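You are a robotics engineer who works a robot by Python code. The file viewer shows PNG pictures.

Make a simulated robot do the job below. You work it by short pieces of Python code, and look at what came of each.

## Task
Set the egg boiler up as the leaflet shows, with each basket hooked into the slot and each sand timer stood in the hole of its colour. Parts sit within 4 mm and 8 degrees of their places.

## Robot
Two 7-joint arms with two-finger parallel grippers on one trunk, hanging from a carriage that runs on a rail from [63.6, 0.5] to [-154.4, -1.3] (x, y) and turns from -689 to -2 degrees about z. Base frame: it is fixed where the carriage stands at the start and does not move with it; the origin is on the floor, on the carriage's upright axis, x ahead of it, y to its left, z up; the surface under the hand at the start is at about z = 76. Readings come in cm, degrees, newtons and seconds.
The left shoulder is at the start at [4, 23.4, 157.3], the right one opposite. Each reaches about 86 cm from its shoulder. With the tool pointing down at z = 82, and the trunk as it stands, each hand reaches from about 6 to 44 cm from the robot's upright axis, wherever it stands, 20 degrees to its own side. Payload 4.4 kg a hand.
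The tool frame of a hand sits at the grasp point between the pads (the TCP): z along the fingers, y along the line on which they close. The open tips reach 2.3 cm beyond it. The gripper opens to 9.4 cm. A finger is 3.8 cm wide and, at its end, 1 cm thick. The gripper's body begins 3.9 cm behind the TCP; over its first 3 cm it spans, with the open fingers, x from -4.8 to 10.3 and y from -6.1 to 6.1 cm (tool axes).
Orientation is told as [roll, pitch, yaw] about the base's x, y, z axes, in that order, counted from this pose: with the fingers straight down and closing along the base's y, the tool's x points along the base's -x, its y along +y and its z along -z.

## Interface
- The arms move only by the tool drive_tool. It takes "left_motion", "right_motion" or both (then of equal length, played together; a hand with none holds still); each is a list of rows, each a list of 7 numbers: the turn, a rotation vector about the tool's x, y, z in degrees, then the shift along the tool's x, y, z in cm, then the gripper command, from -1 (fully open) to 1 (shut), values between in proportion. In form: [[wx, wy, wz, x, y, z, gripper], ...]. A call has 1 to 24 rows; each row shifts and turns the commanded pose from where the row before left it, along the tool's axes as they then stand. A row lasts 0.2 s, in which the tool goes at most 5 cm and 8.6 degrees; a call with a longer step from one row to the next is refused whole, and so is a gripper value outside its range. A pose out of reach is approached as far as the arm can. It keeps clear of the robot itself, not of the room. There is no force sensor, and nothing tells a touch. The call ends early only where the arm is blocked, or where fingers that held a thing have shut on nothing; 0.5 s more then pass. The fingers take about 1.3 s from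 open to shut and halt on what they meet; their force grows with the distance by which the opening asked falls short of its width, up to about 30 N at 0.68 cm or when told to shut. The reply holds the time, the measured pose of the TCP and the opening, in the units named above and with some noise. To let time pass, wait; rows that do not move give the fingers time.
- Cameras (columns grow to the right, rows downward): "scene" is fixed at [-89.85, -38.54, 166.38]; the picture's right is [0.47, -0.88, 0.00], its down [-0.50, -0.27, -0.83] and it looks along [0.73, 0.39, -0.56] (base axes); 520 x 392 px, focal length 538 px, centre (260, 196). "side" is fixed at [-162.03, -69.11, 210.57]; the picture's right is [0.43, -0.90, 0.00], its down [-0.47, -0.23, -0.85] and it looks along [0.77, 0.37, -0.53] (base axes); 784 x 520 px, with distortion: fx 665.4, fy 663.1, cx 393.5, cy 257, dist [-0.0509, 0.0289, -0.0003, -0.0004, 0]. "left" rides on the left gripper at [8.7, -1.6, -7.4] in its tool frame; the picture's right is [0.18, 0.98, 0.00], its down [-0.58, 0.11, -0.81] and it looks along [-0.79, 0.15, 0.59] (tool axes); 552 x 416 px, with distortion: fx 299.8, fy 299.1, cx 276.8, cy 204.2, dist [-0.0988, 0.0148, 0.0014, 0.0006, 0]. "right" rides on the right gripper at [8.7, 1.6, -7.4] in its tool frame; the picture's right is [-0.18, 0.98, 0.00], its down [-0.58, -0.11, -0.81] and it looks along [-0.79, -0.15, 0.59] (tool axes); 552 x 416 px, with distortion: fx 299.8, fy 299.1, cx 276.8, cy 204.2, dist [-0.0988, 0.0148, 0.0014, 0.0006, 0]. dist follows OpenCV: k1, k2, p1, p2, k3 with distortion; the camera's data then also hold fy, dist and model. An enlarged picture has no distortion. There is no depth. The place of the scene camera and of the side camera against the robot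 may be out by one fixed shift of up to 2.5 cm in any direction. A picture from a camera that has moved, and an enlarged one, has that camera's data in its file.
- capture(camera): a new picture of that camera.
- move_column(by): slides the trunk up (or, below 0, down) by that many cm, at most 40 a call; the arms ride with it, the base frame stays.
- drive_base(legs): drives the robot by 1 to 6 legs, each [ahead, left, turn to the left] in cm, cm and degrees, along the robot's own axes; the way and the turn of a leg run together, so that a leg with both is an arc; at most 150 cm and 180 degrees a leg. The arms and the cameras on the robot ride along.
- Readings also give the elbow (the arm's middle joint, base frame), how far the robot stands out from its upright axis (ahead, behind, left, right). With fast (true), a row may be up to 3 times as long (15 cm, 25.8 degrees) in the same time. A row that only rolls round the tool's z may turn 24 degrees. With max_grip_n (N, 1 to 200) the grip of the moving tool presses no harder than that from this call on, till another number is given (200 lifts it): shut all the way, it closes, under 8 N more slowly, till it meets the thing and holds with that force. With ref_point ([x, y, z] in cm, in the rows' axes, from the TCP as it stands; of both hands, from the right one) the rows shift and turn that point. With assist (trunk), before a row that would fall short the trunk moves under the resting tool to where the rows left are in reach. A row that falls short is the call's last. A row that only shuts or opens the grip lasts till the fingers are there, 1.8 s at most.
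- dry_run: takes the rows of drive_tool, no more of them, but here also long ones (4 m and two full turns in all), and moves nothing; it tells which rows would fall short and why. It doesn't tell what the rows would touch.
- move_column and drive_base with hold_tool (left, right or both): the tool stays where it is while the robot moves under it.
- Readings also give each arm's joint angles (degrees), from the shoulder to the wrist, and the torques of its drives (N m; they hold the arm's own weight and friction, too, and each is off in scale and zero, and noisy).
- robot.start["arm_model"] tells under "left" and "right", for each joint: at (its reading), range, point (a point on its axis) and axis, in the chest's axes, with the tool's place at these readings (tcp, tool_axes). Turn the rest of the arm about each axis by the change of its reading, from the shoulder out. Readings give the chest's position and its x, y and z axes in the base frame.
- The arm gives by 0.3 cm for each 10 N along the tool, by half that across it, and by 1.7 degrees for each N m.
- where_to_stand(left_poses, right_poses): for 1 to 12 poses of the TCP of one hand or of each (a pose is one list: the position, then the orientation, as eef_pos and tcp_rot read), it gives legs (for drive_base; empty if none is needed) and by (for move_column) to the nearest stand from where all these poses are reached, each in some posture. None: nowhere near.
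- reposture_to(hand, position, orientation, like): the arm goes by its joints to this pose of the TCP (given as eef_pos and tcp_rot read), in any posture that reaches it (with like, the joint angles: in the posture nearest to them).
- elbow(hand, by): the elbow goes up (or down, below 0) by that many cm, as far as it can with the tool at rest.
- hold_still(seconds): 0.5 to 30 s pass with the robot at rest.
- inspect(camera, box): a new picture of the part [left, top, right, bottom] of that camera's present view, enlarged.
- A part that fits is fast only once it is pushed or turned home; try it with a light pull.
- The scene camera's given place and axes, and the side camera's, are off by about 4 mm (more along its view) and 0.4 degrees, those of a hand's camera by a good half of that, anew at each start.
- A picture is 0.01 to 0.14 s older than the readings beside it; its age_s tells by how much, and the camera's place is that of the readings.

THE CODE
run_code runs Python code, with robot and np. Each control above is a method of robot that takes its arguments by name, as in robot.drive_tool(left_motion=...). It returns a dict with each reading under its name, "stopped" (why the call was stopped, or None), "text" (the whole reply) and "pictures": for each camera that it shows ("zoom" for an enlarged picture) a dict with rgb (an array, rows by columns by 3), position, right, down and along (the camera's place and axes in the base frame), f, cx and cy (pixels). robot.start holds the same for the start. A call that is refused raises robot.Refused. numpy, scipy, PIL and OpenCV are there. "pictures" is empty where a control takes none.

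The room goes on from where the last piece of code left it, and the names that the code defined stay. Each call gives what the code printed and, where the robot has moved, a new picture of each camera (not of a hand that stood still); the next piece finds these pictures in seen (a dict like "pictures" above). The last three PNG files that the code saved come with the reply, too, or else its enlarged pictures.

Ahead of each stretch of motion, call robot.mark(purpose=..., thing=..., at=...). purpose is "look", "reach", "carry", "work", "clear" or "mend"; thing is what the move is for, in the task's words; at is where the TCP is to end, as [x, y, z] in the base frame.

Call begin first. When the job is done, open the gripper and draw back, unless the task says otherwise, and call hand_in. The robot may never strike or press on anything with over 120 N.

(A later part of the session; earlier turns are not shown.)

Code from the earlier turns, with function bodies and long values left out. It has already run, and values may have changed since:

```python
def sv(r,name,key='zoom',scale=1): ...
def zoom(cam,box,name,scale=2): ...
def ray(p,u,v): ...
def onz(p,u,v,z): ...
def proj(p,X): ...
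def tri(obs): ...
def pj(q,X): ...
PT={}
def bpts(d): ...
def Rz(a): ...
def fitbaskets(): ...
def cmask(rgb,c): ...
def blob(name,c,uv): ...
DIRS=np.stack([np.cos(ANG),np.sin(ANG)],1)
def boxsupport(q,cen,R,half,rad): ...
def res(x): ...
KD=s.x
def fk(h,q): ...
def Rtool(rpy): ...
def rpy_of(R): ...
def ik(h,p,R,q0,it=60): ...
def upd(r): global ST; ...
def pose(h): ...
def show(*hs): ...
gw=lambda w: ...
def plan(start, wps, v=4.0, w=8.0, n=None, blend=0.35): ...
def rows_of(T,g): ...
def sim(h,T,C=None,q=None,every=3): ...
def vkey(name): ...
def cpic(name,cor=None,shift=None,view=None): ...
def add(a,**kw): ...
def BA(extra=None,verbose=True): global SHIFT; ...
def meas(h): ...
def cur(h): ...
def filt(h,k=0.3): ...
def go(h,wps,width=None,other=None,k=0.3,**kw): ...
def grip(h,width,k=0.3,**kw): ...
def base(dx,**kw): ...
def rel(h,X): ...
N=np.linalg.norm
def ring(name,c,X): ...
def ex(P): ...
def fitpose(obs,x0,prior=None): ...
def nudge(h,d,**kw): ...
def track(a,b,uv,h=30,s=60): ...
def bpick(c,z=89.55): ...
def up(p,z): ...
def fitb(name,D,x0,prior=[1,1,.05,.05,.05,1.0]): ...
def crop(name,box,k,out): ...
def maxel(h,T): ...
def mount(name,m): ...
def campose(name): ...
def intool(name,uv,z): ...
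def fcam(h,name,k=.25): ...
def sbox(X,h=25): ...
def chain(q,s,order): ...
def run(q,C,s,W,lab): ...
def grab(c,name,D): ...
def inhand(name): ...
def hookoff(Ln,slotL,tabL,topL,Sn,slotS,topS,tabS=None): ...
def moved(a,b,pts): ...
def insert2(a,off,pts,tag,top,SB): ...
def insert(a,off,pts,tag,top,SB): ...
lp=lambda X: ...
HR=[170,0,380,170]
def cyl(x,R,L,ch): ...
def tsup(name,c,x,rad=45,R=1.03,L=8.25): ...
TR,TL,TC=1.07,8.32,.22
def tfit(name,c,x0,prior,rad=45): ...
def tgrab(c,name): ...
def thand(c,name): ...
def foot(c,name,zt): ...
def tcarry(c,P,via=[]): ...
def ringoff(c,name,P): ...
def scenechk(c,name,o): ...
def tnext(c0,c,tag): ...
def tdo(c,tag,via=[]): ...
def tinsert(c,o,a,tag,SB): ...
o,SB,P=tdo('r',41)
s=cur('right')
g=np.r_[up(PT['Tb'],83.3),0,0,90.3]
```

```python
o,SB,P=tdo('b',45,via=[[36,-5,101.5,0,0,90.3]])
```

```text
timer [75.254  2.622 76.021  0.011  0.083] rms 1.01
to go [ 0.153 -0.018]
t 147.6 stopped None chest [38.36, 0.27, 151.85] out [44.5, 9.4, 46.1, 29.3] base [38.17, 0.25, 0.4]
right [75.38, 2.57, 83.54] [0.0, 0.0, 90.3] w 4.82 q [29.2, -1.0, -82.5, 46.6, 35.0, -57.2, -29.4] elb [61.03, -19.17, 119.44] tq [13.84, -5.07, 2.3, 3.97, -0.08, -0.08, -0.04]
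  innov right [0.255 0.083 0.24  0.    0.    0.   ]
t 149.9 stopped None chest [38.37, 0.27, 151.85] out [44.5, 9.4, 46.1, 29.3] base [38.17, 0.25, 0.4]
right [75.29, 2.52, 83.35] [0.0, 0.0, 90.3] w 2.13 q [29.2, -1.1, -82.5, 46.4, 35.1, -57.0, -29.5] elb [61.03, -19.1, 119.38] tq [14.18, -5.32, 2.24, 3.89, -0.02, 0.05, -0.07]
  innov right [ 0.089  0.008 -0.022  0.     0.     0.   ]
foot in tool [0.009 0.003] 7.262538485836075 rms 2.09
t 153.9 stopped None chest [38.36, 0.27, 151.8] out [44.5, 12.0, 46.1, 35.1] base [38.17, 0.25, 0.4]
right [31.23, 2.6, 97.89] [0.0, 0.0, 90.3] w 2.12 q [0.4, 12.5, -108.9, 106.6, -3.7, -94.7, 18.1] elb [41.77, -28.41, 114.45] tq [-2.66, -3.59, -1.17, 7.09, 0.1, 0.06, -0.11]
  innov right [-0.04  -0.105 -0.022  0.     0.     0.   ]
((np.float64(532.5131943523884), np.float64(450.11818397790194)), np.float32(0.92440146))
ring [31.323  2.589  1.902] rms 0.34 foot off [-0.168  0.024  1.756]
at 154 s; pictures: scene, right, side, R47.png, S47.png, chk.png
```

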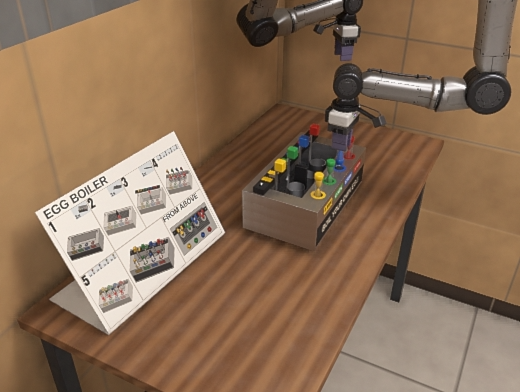

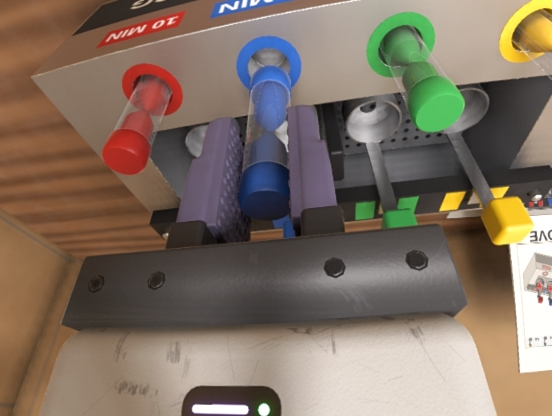

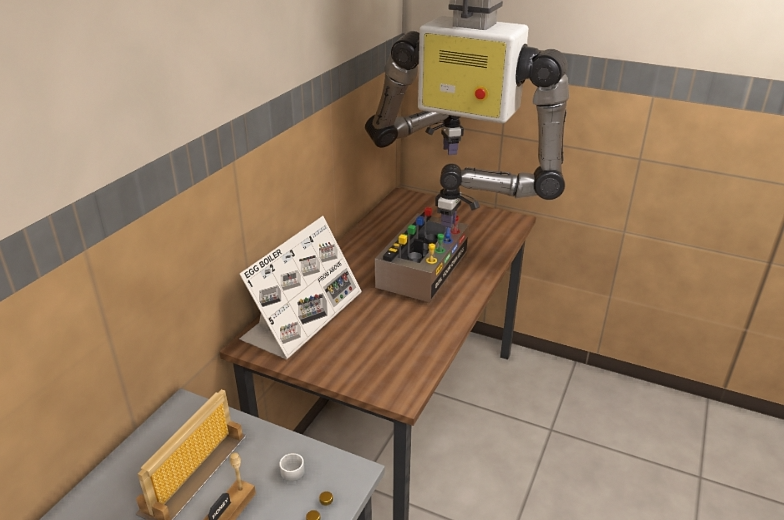

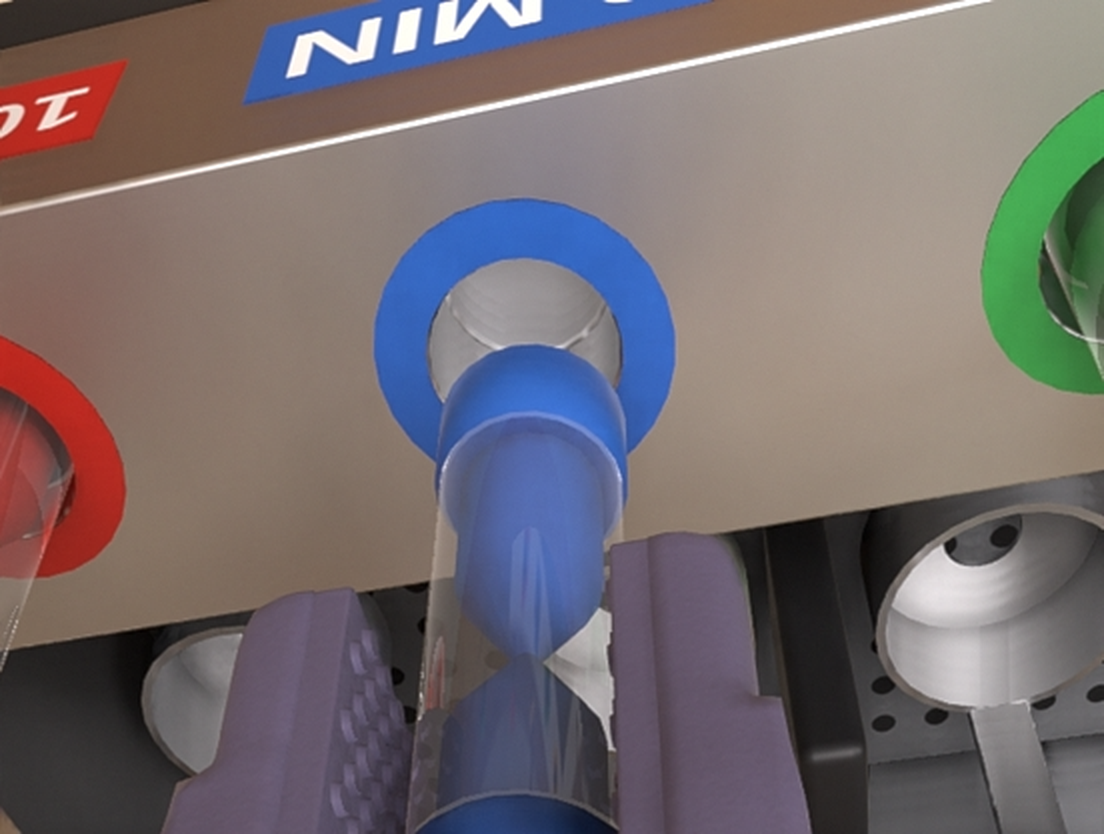

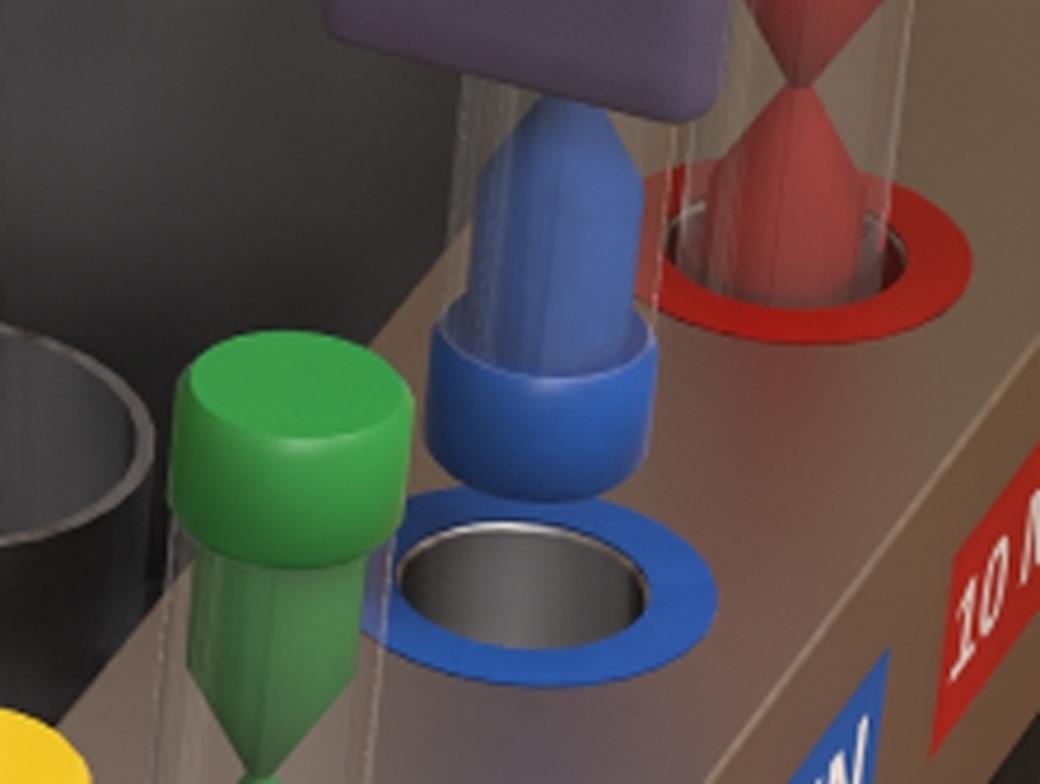

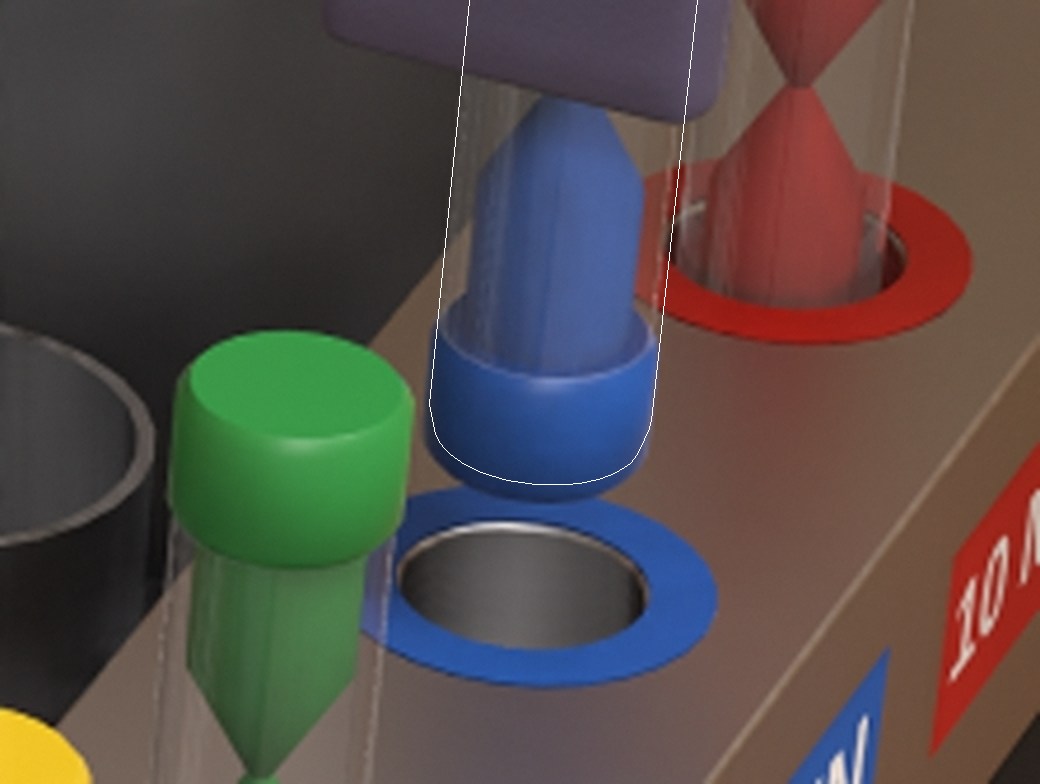

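```python
print(tinsert('b',np.array([-.14,0,1.68]),'R47',48,SB))
```

```text
t 155.2 stopped None chest [38.35, 0.27, 151.8] out [44.5, 11.7, 46.1, 35.0] base [38.17, 0.25, 0.4]
right [31.44, 2.51, 95.6] [0.2, 0.0, 90.3] w 2.12 q [0.5, 12.5, -108.3, 102.5, -3.2, -90.5, 17.8] elb [41.76, -28.34, 114.73] tq [-2.59, -3.83, -0.48, 6.36, -0.21, -0.02, -0.05]
  innov right [ 0.07  -0.14   0.033  0.2    0.015  0.022]
((np.float64(532.6802631616592), np.float64(470.16576831042767)), np.float32(0.77698463))
t 156.2 stopped None chest [38.35, 0.27, 151.82] out [44.5, 11.8, 46.1, 34.9] base [38.17, 0.25, 0.4]
right [31.44, 2.6, 94.26] [0.1, -0.1, 90.3] w 2.12 q [0.3, 12.2, -108.1, 99.7, -3.4, -87.9, 17.8] elb [41.71, -28.11, 114.58] tq [-2.63, -1.45, -0.6, 3.82, -0.16, 0.2, -0.06]
  innov right [ 0.049 -0.008  0.283  0.04  -0.09   0.015]
True
at 156 s; pictures: scene, right, side, R48a.png, R48b.png, S48b.png
```

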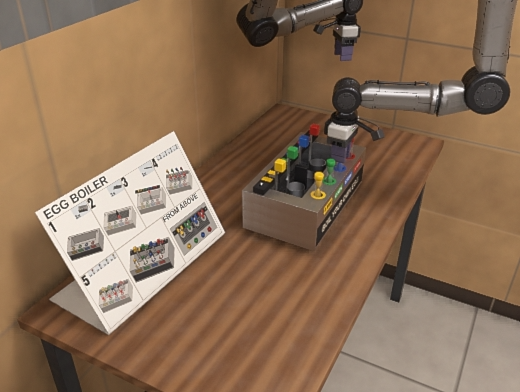

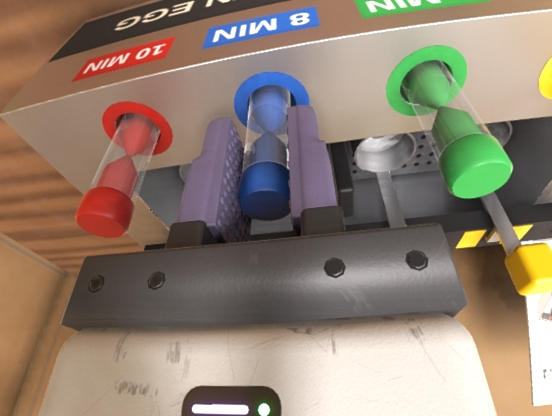

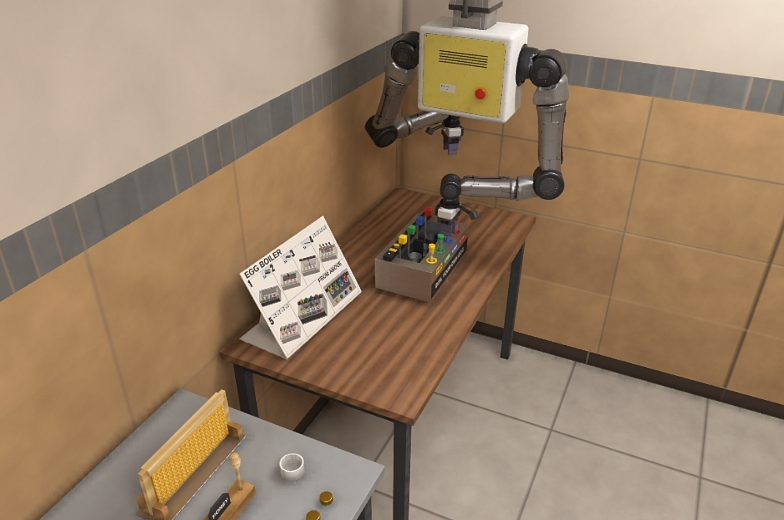

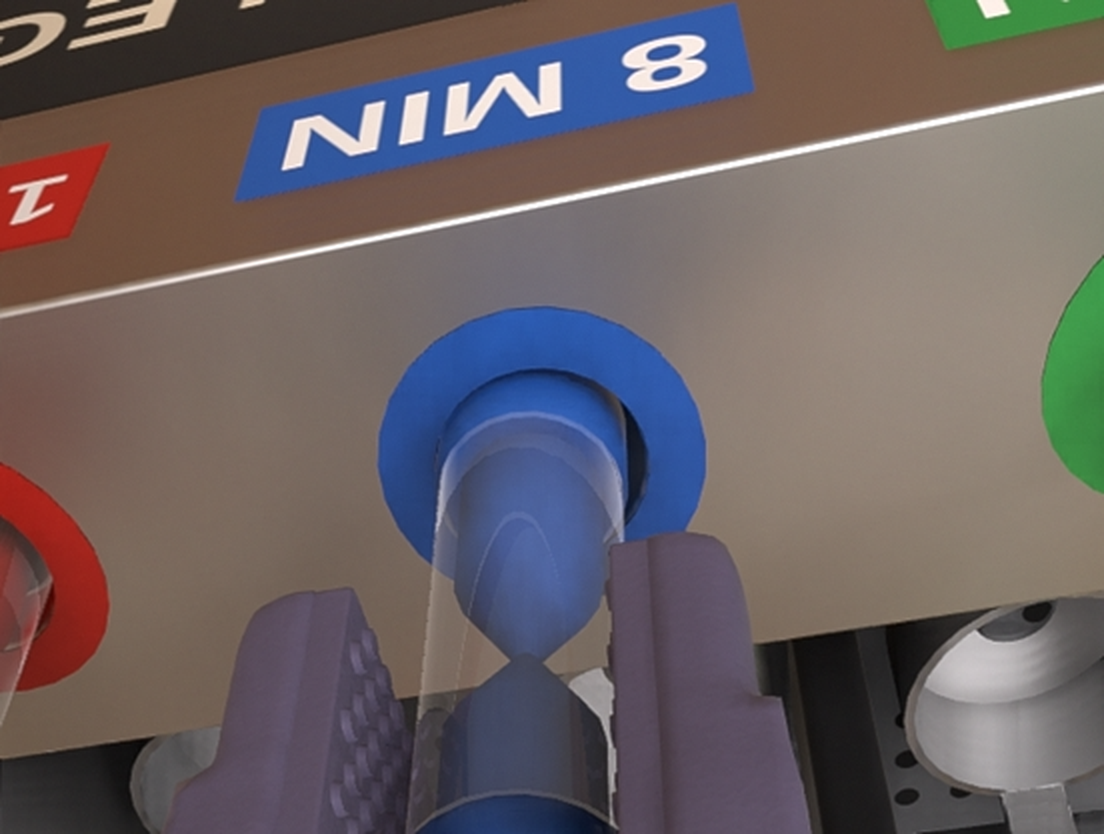

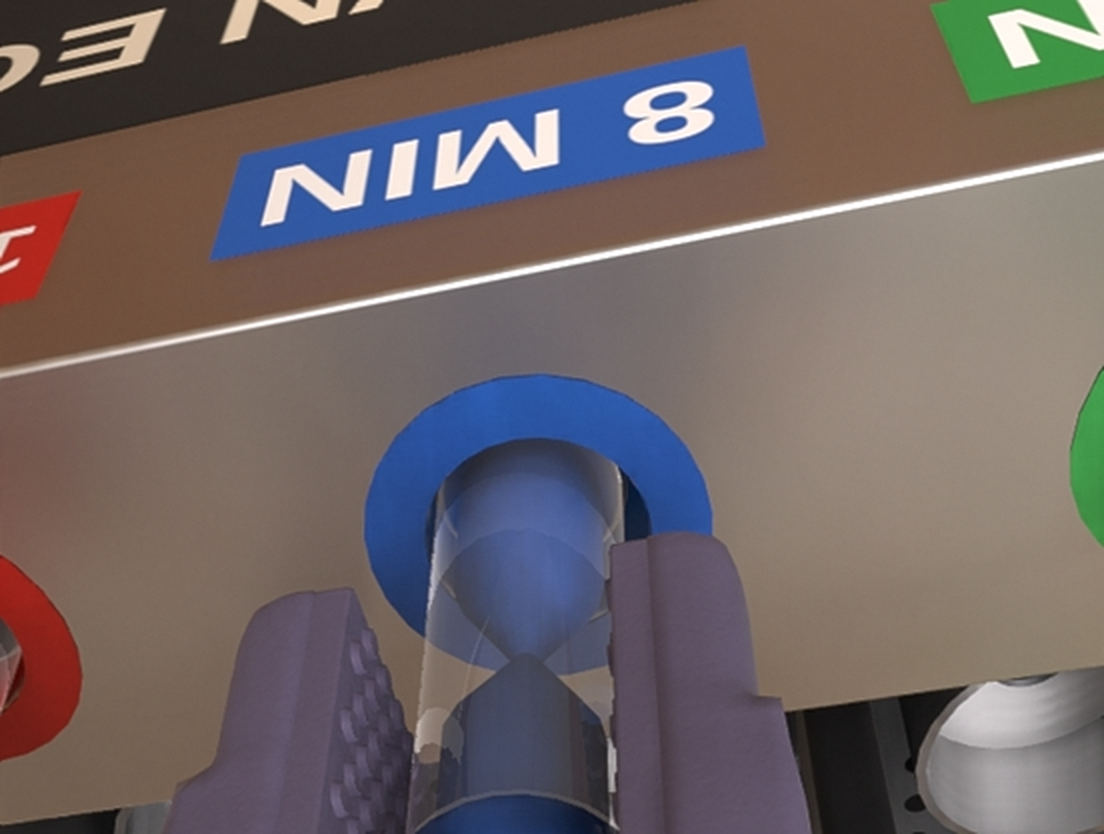

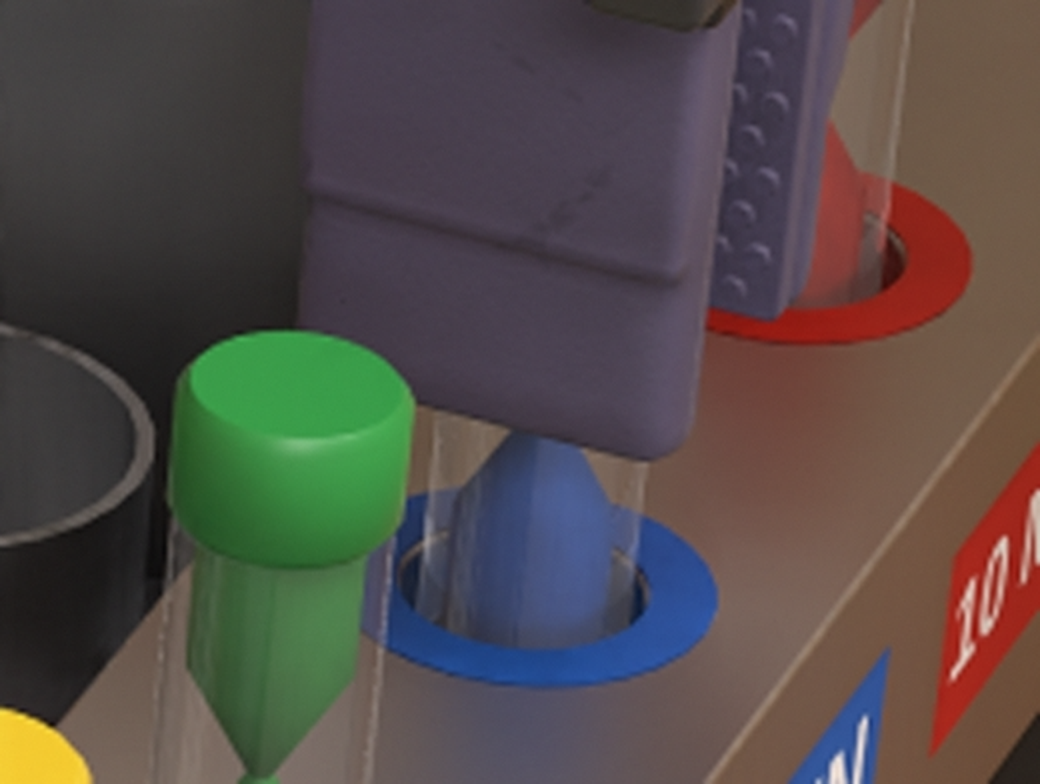

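```python
robot.mark(purpose='clear',thing='blue sand timer',at=[34,-9,107]); grip('right',4.8)
go('right',[up(cur('right'),102.5),[34,-9,107,0,0,90.3]])
zoom('right',[0,0,552,260],'R49',3); zoom('side',[375,195,475,275],'D49',2); zoom('scene',[240,115,370,215],'S49',3)
for c in 'ygbr':
    x0=np.r_[up(PT['H_'+c],86.85),0,0]; q=cpic('D49'); k=blob('D49',c,pj(q,up(PT['H_'+c],94.7))); top=k[k[:,1]<k[:,1].min()+45]; mdl=pj(q,cyl(x0,TR,TL,TC)); mt=mdl[mdl[:,1]<mdl[:,1].min()+45]
    sc=N(x0[:3]-q['position'])/q['f']; print(c,'timer top off (right, down) cm',(((top[:,0].min()+top[:,0].max())-(mt[:,0].min()+mt[:,0].max()))/2*sc).round(2),((top[:,1].min()-mdl[:,1].min())*sc).round(2))
for c,s_ in zip('ygbr',(-11.23,-3.74,3.74,11.23)):
    cen=(PT['Q_m']+PT['Q_p'])/2+Rz(.42)@[s_,-2.79,0]; cen[2]=90.55+.3-9.24+12.95; q=cpic('D49'); S=(blob('D49',c,pj(q,cen))@DIRS.T).max(0); M=boxsupport(q,cen,Rz(90.4),KD[2:5],KD[5]); sc=N(cen-q['position'])/q['f']
    print(c,'knob off (right, down) cm',((S[0]-M[0])*sc).round(2),((S[18]-M[18])*sc).round(2),(-(S[54]-M[54])*sc).round(2))
print('tray handle top',onz(cpic('D49'),702,585,88.75),'basin middle',np.mean([PT[n] for n in ['I_mm','I_mp','I_pp','I_pm']],0))
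```

```text
t 157.2 stopped None chest [38.37, 0.27, 151.8] out [44.5, 11.7, 46.1, 35.0] base [38.17, 0.25, 0.4]
right [31.53, 2.54, 93.95] [0.1, -0.1, 90.3] w 4.79 q [0.4, 12.3, -108.1, 99.5, -3.4, -87.5, 17.8] elb [41.55, -28.02, 114.57] tq [-3.72, -3.8, -1.03, 6.93, 0.05, 0.0, -0.09]
  innov right [ 0.124 -0.066 -0.112  0.028 -0.063  0.011]
t 159.2 stopped None chest [38.37, 0.27, 151.85] out [44.5, 9.4, 46.1, 47.2] base [38.17, 0.25, 0.4]
right [34.06, -8.68, 106.78] [0.0, 0.1, 90.3] w 4.79 q [4.8, 30.1, -112.1, 134.3, -6.6, -104.4, 17.4] elb [44.35, -39.54, 117.95] tq [-2.23, 1.79, -1.54, 6.43, 0.06, -0.15, -0.02]
  innov right [ 0.06  0.32 -0.22  0.    0.1   0.  ]
y timer top off (right, down) cm -0.12 -0.09
g timer top off (right, down) cm 0.04 -0.11
b timer top off (right, down) cm 0.04 -0.11
r timer top off (right, down) cm -0.07 -0.04
y knob off (right, down) cm -0.06 -0.09 -0.1
g knob off (right, down) cm -0.09 -0.11 -0.11
b knob off (right, down) cm -0.08 -0.08 0.02
r knob off (right, down) cm -0.13 -0.18 -0.08
tray handle top [27.552 12.295 88.75 ] basin middle [27.412 12.218 89.041]
at 159 s; pictures: scene, right, side, R49.png, D49.png, S49.png
```

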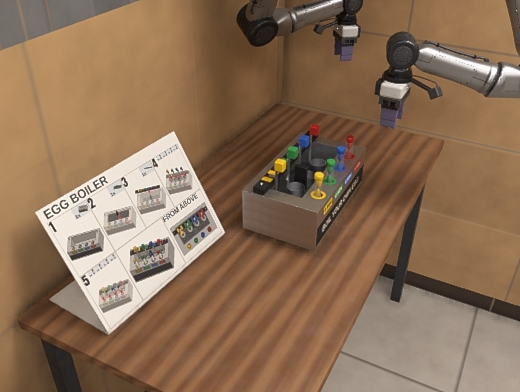

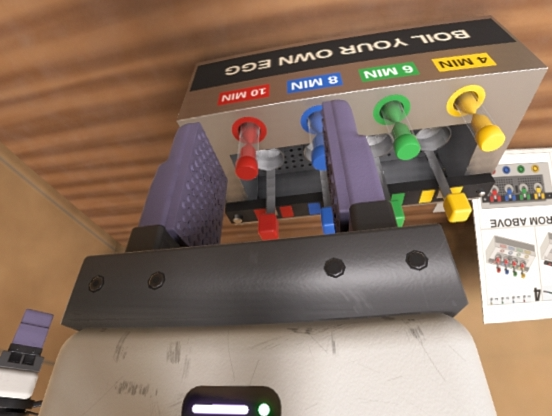

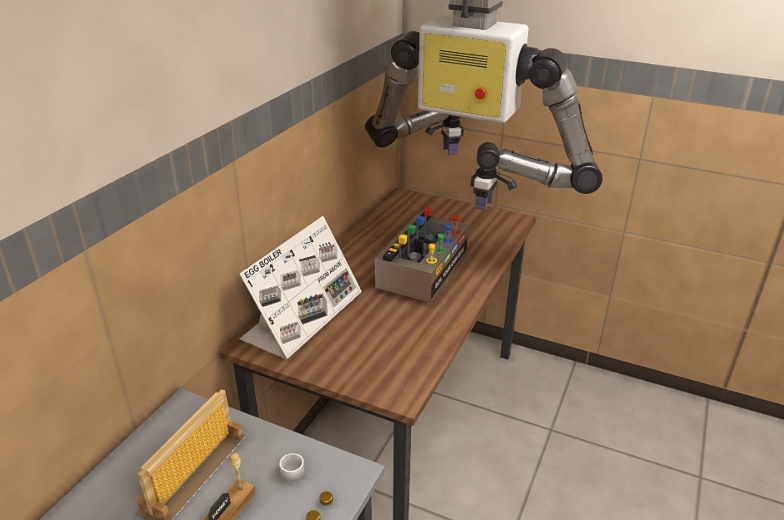

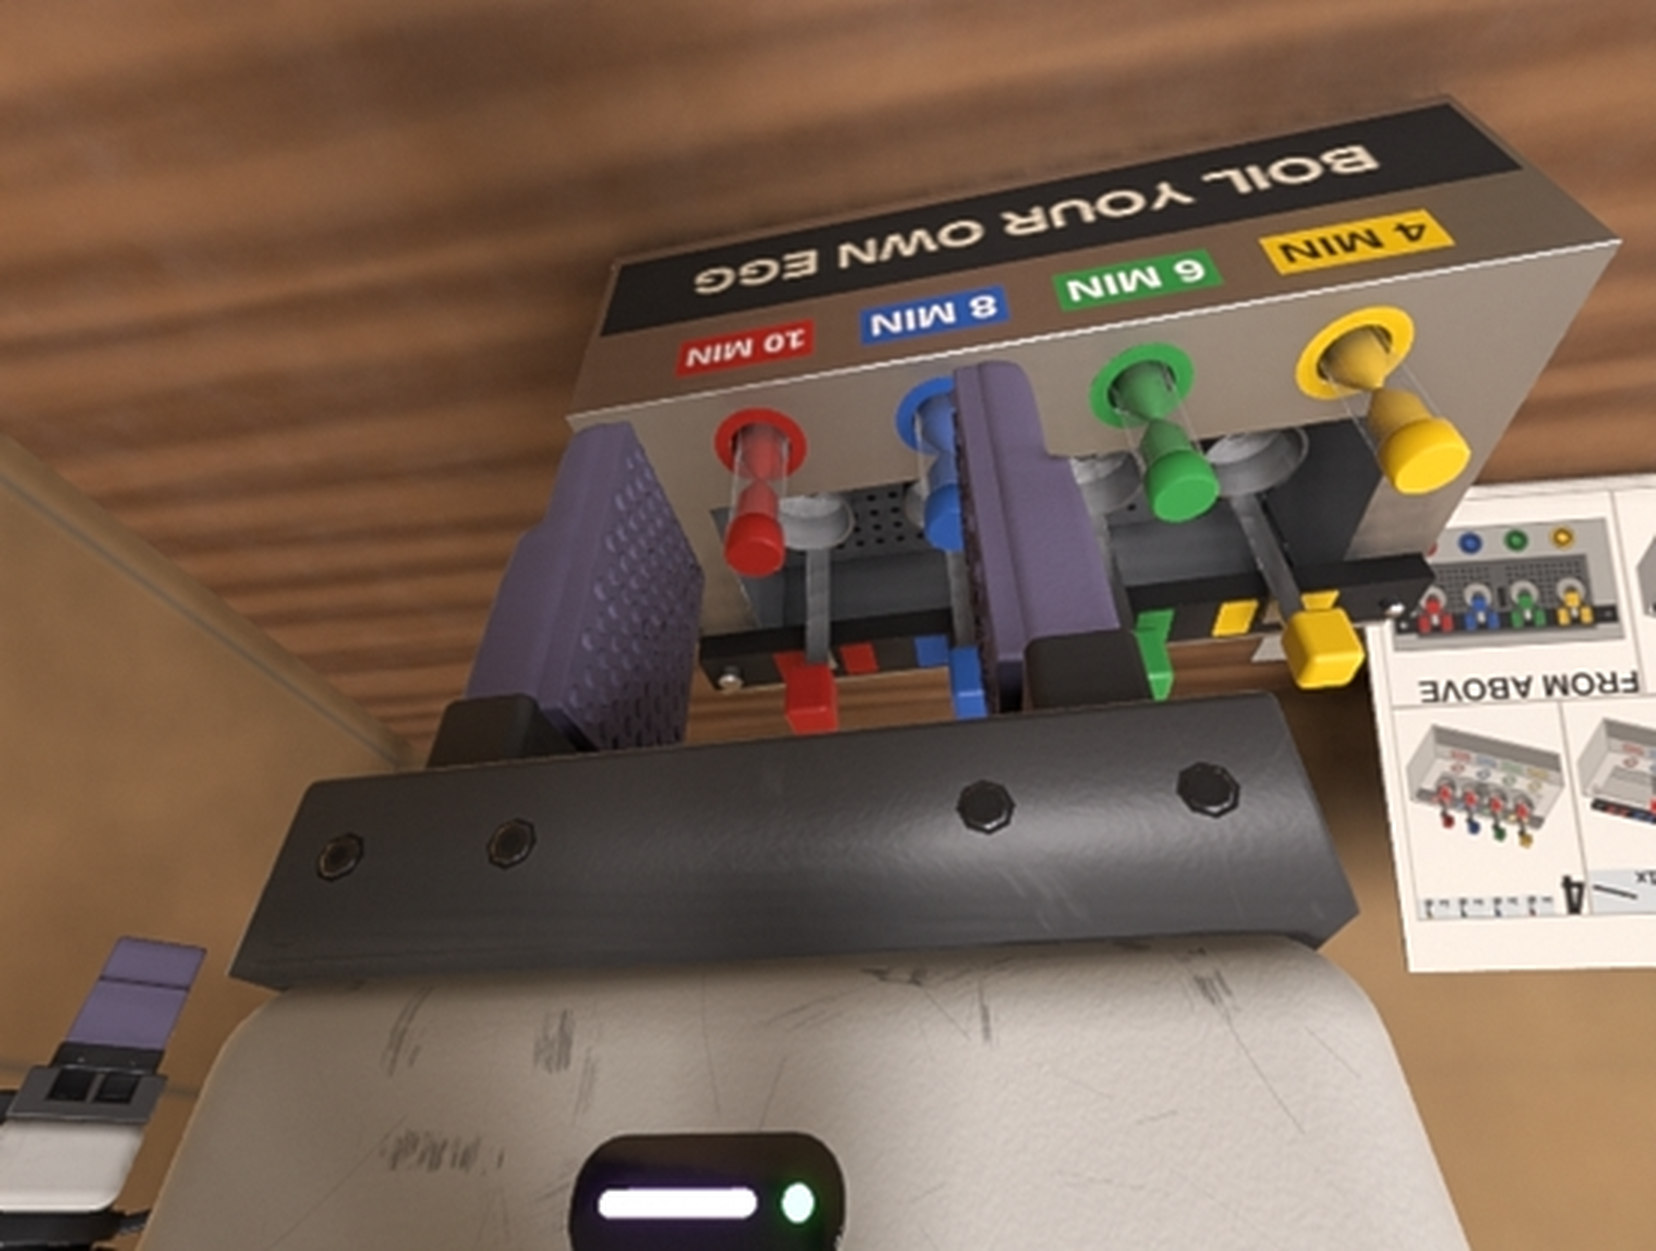

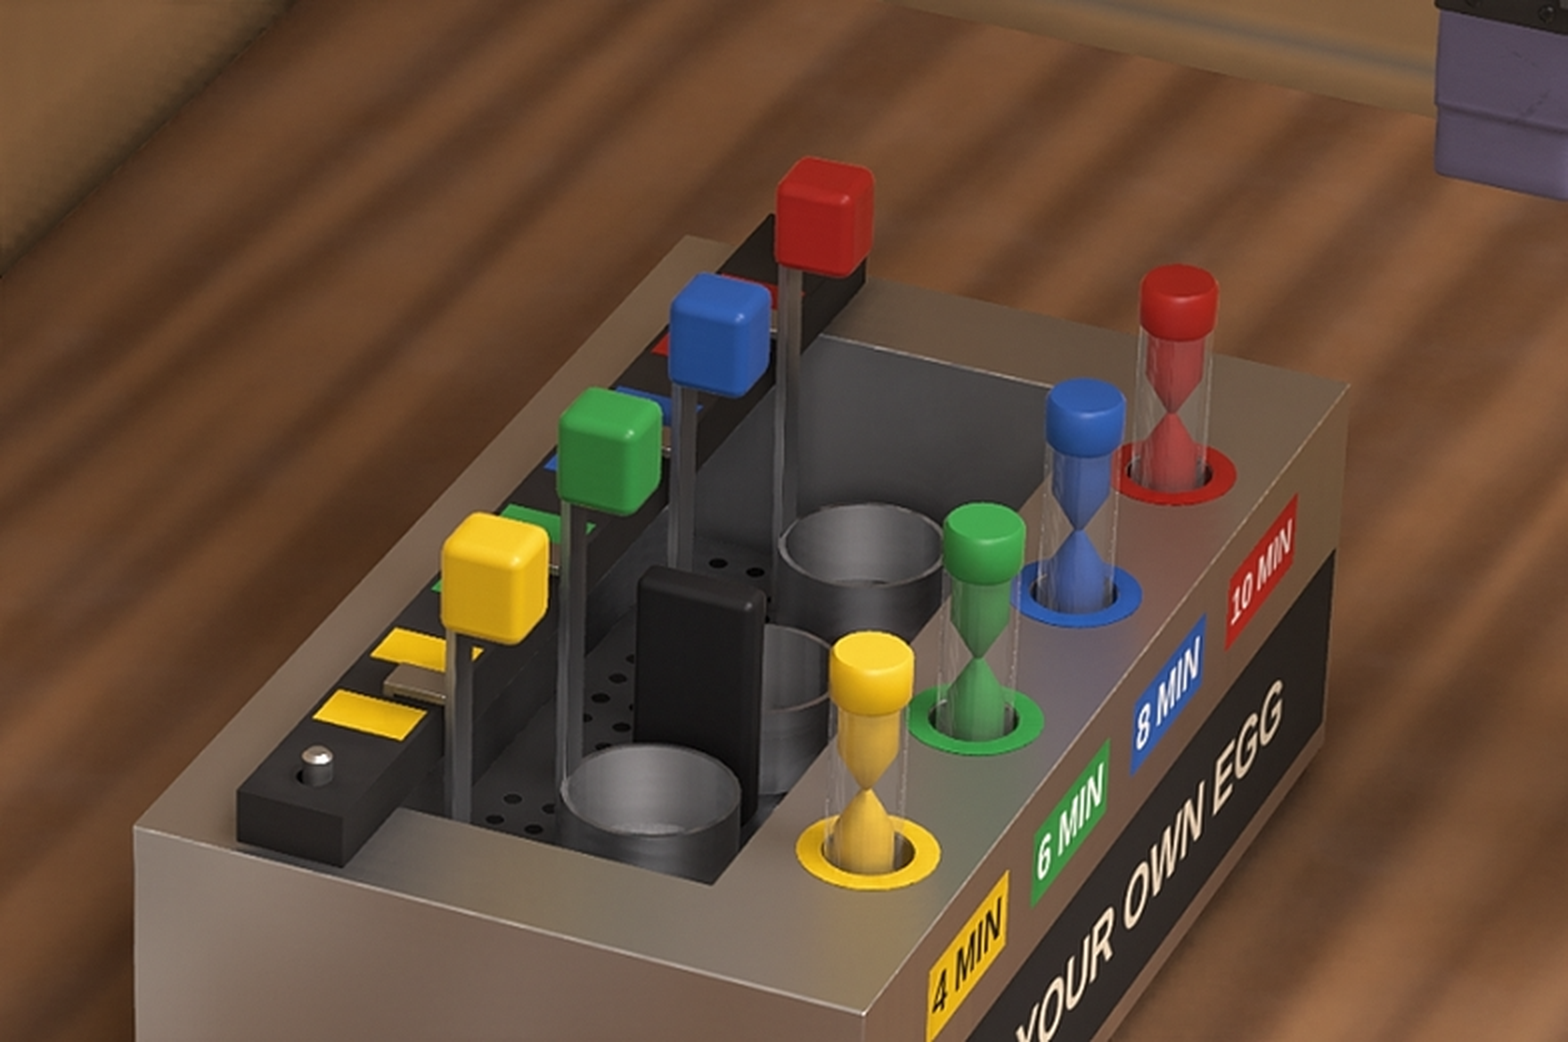

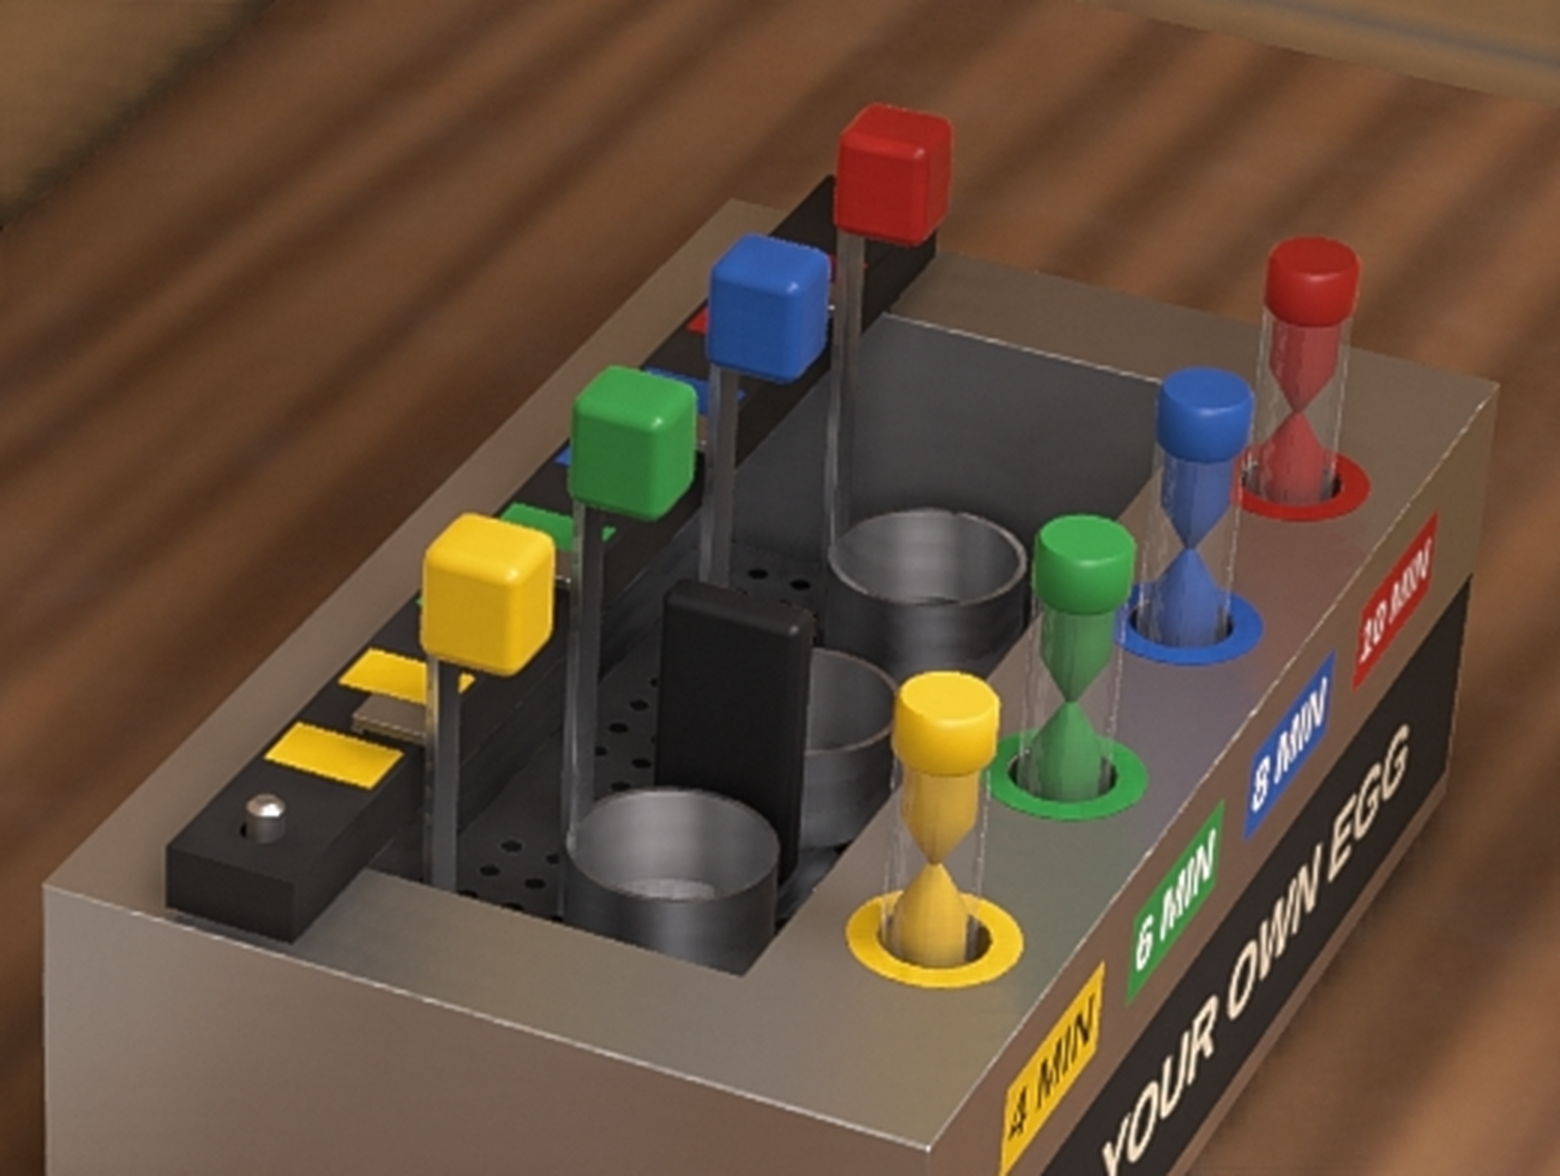

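Request:
hand_in()

```text
Handed in.
```

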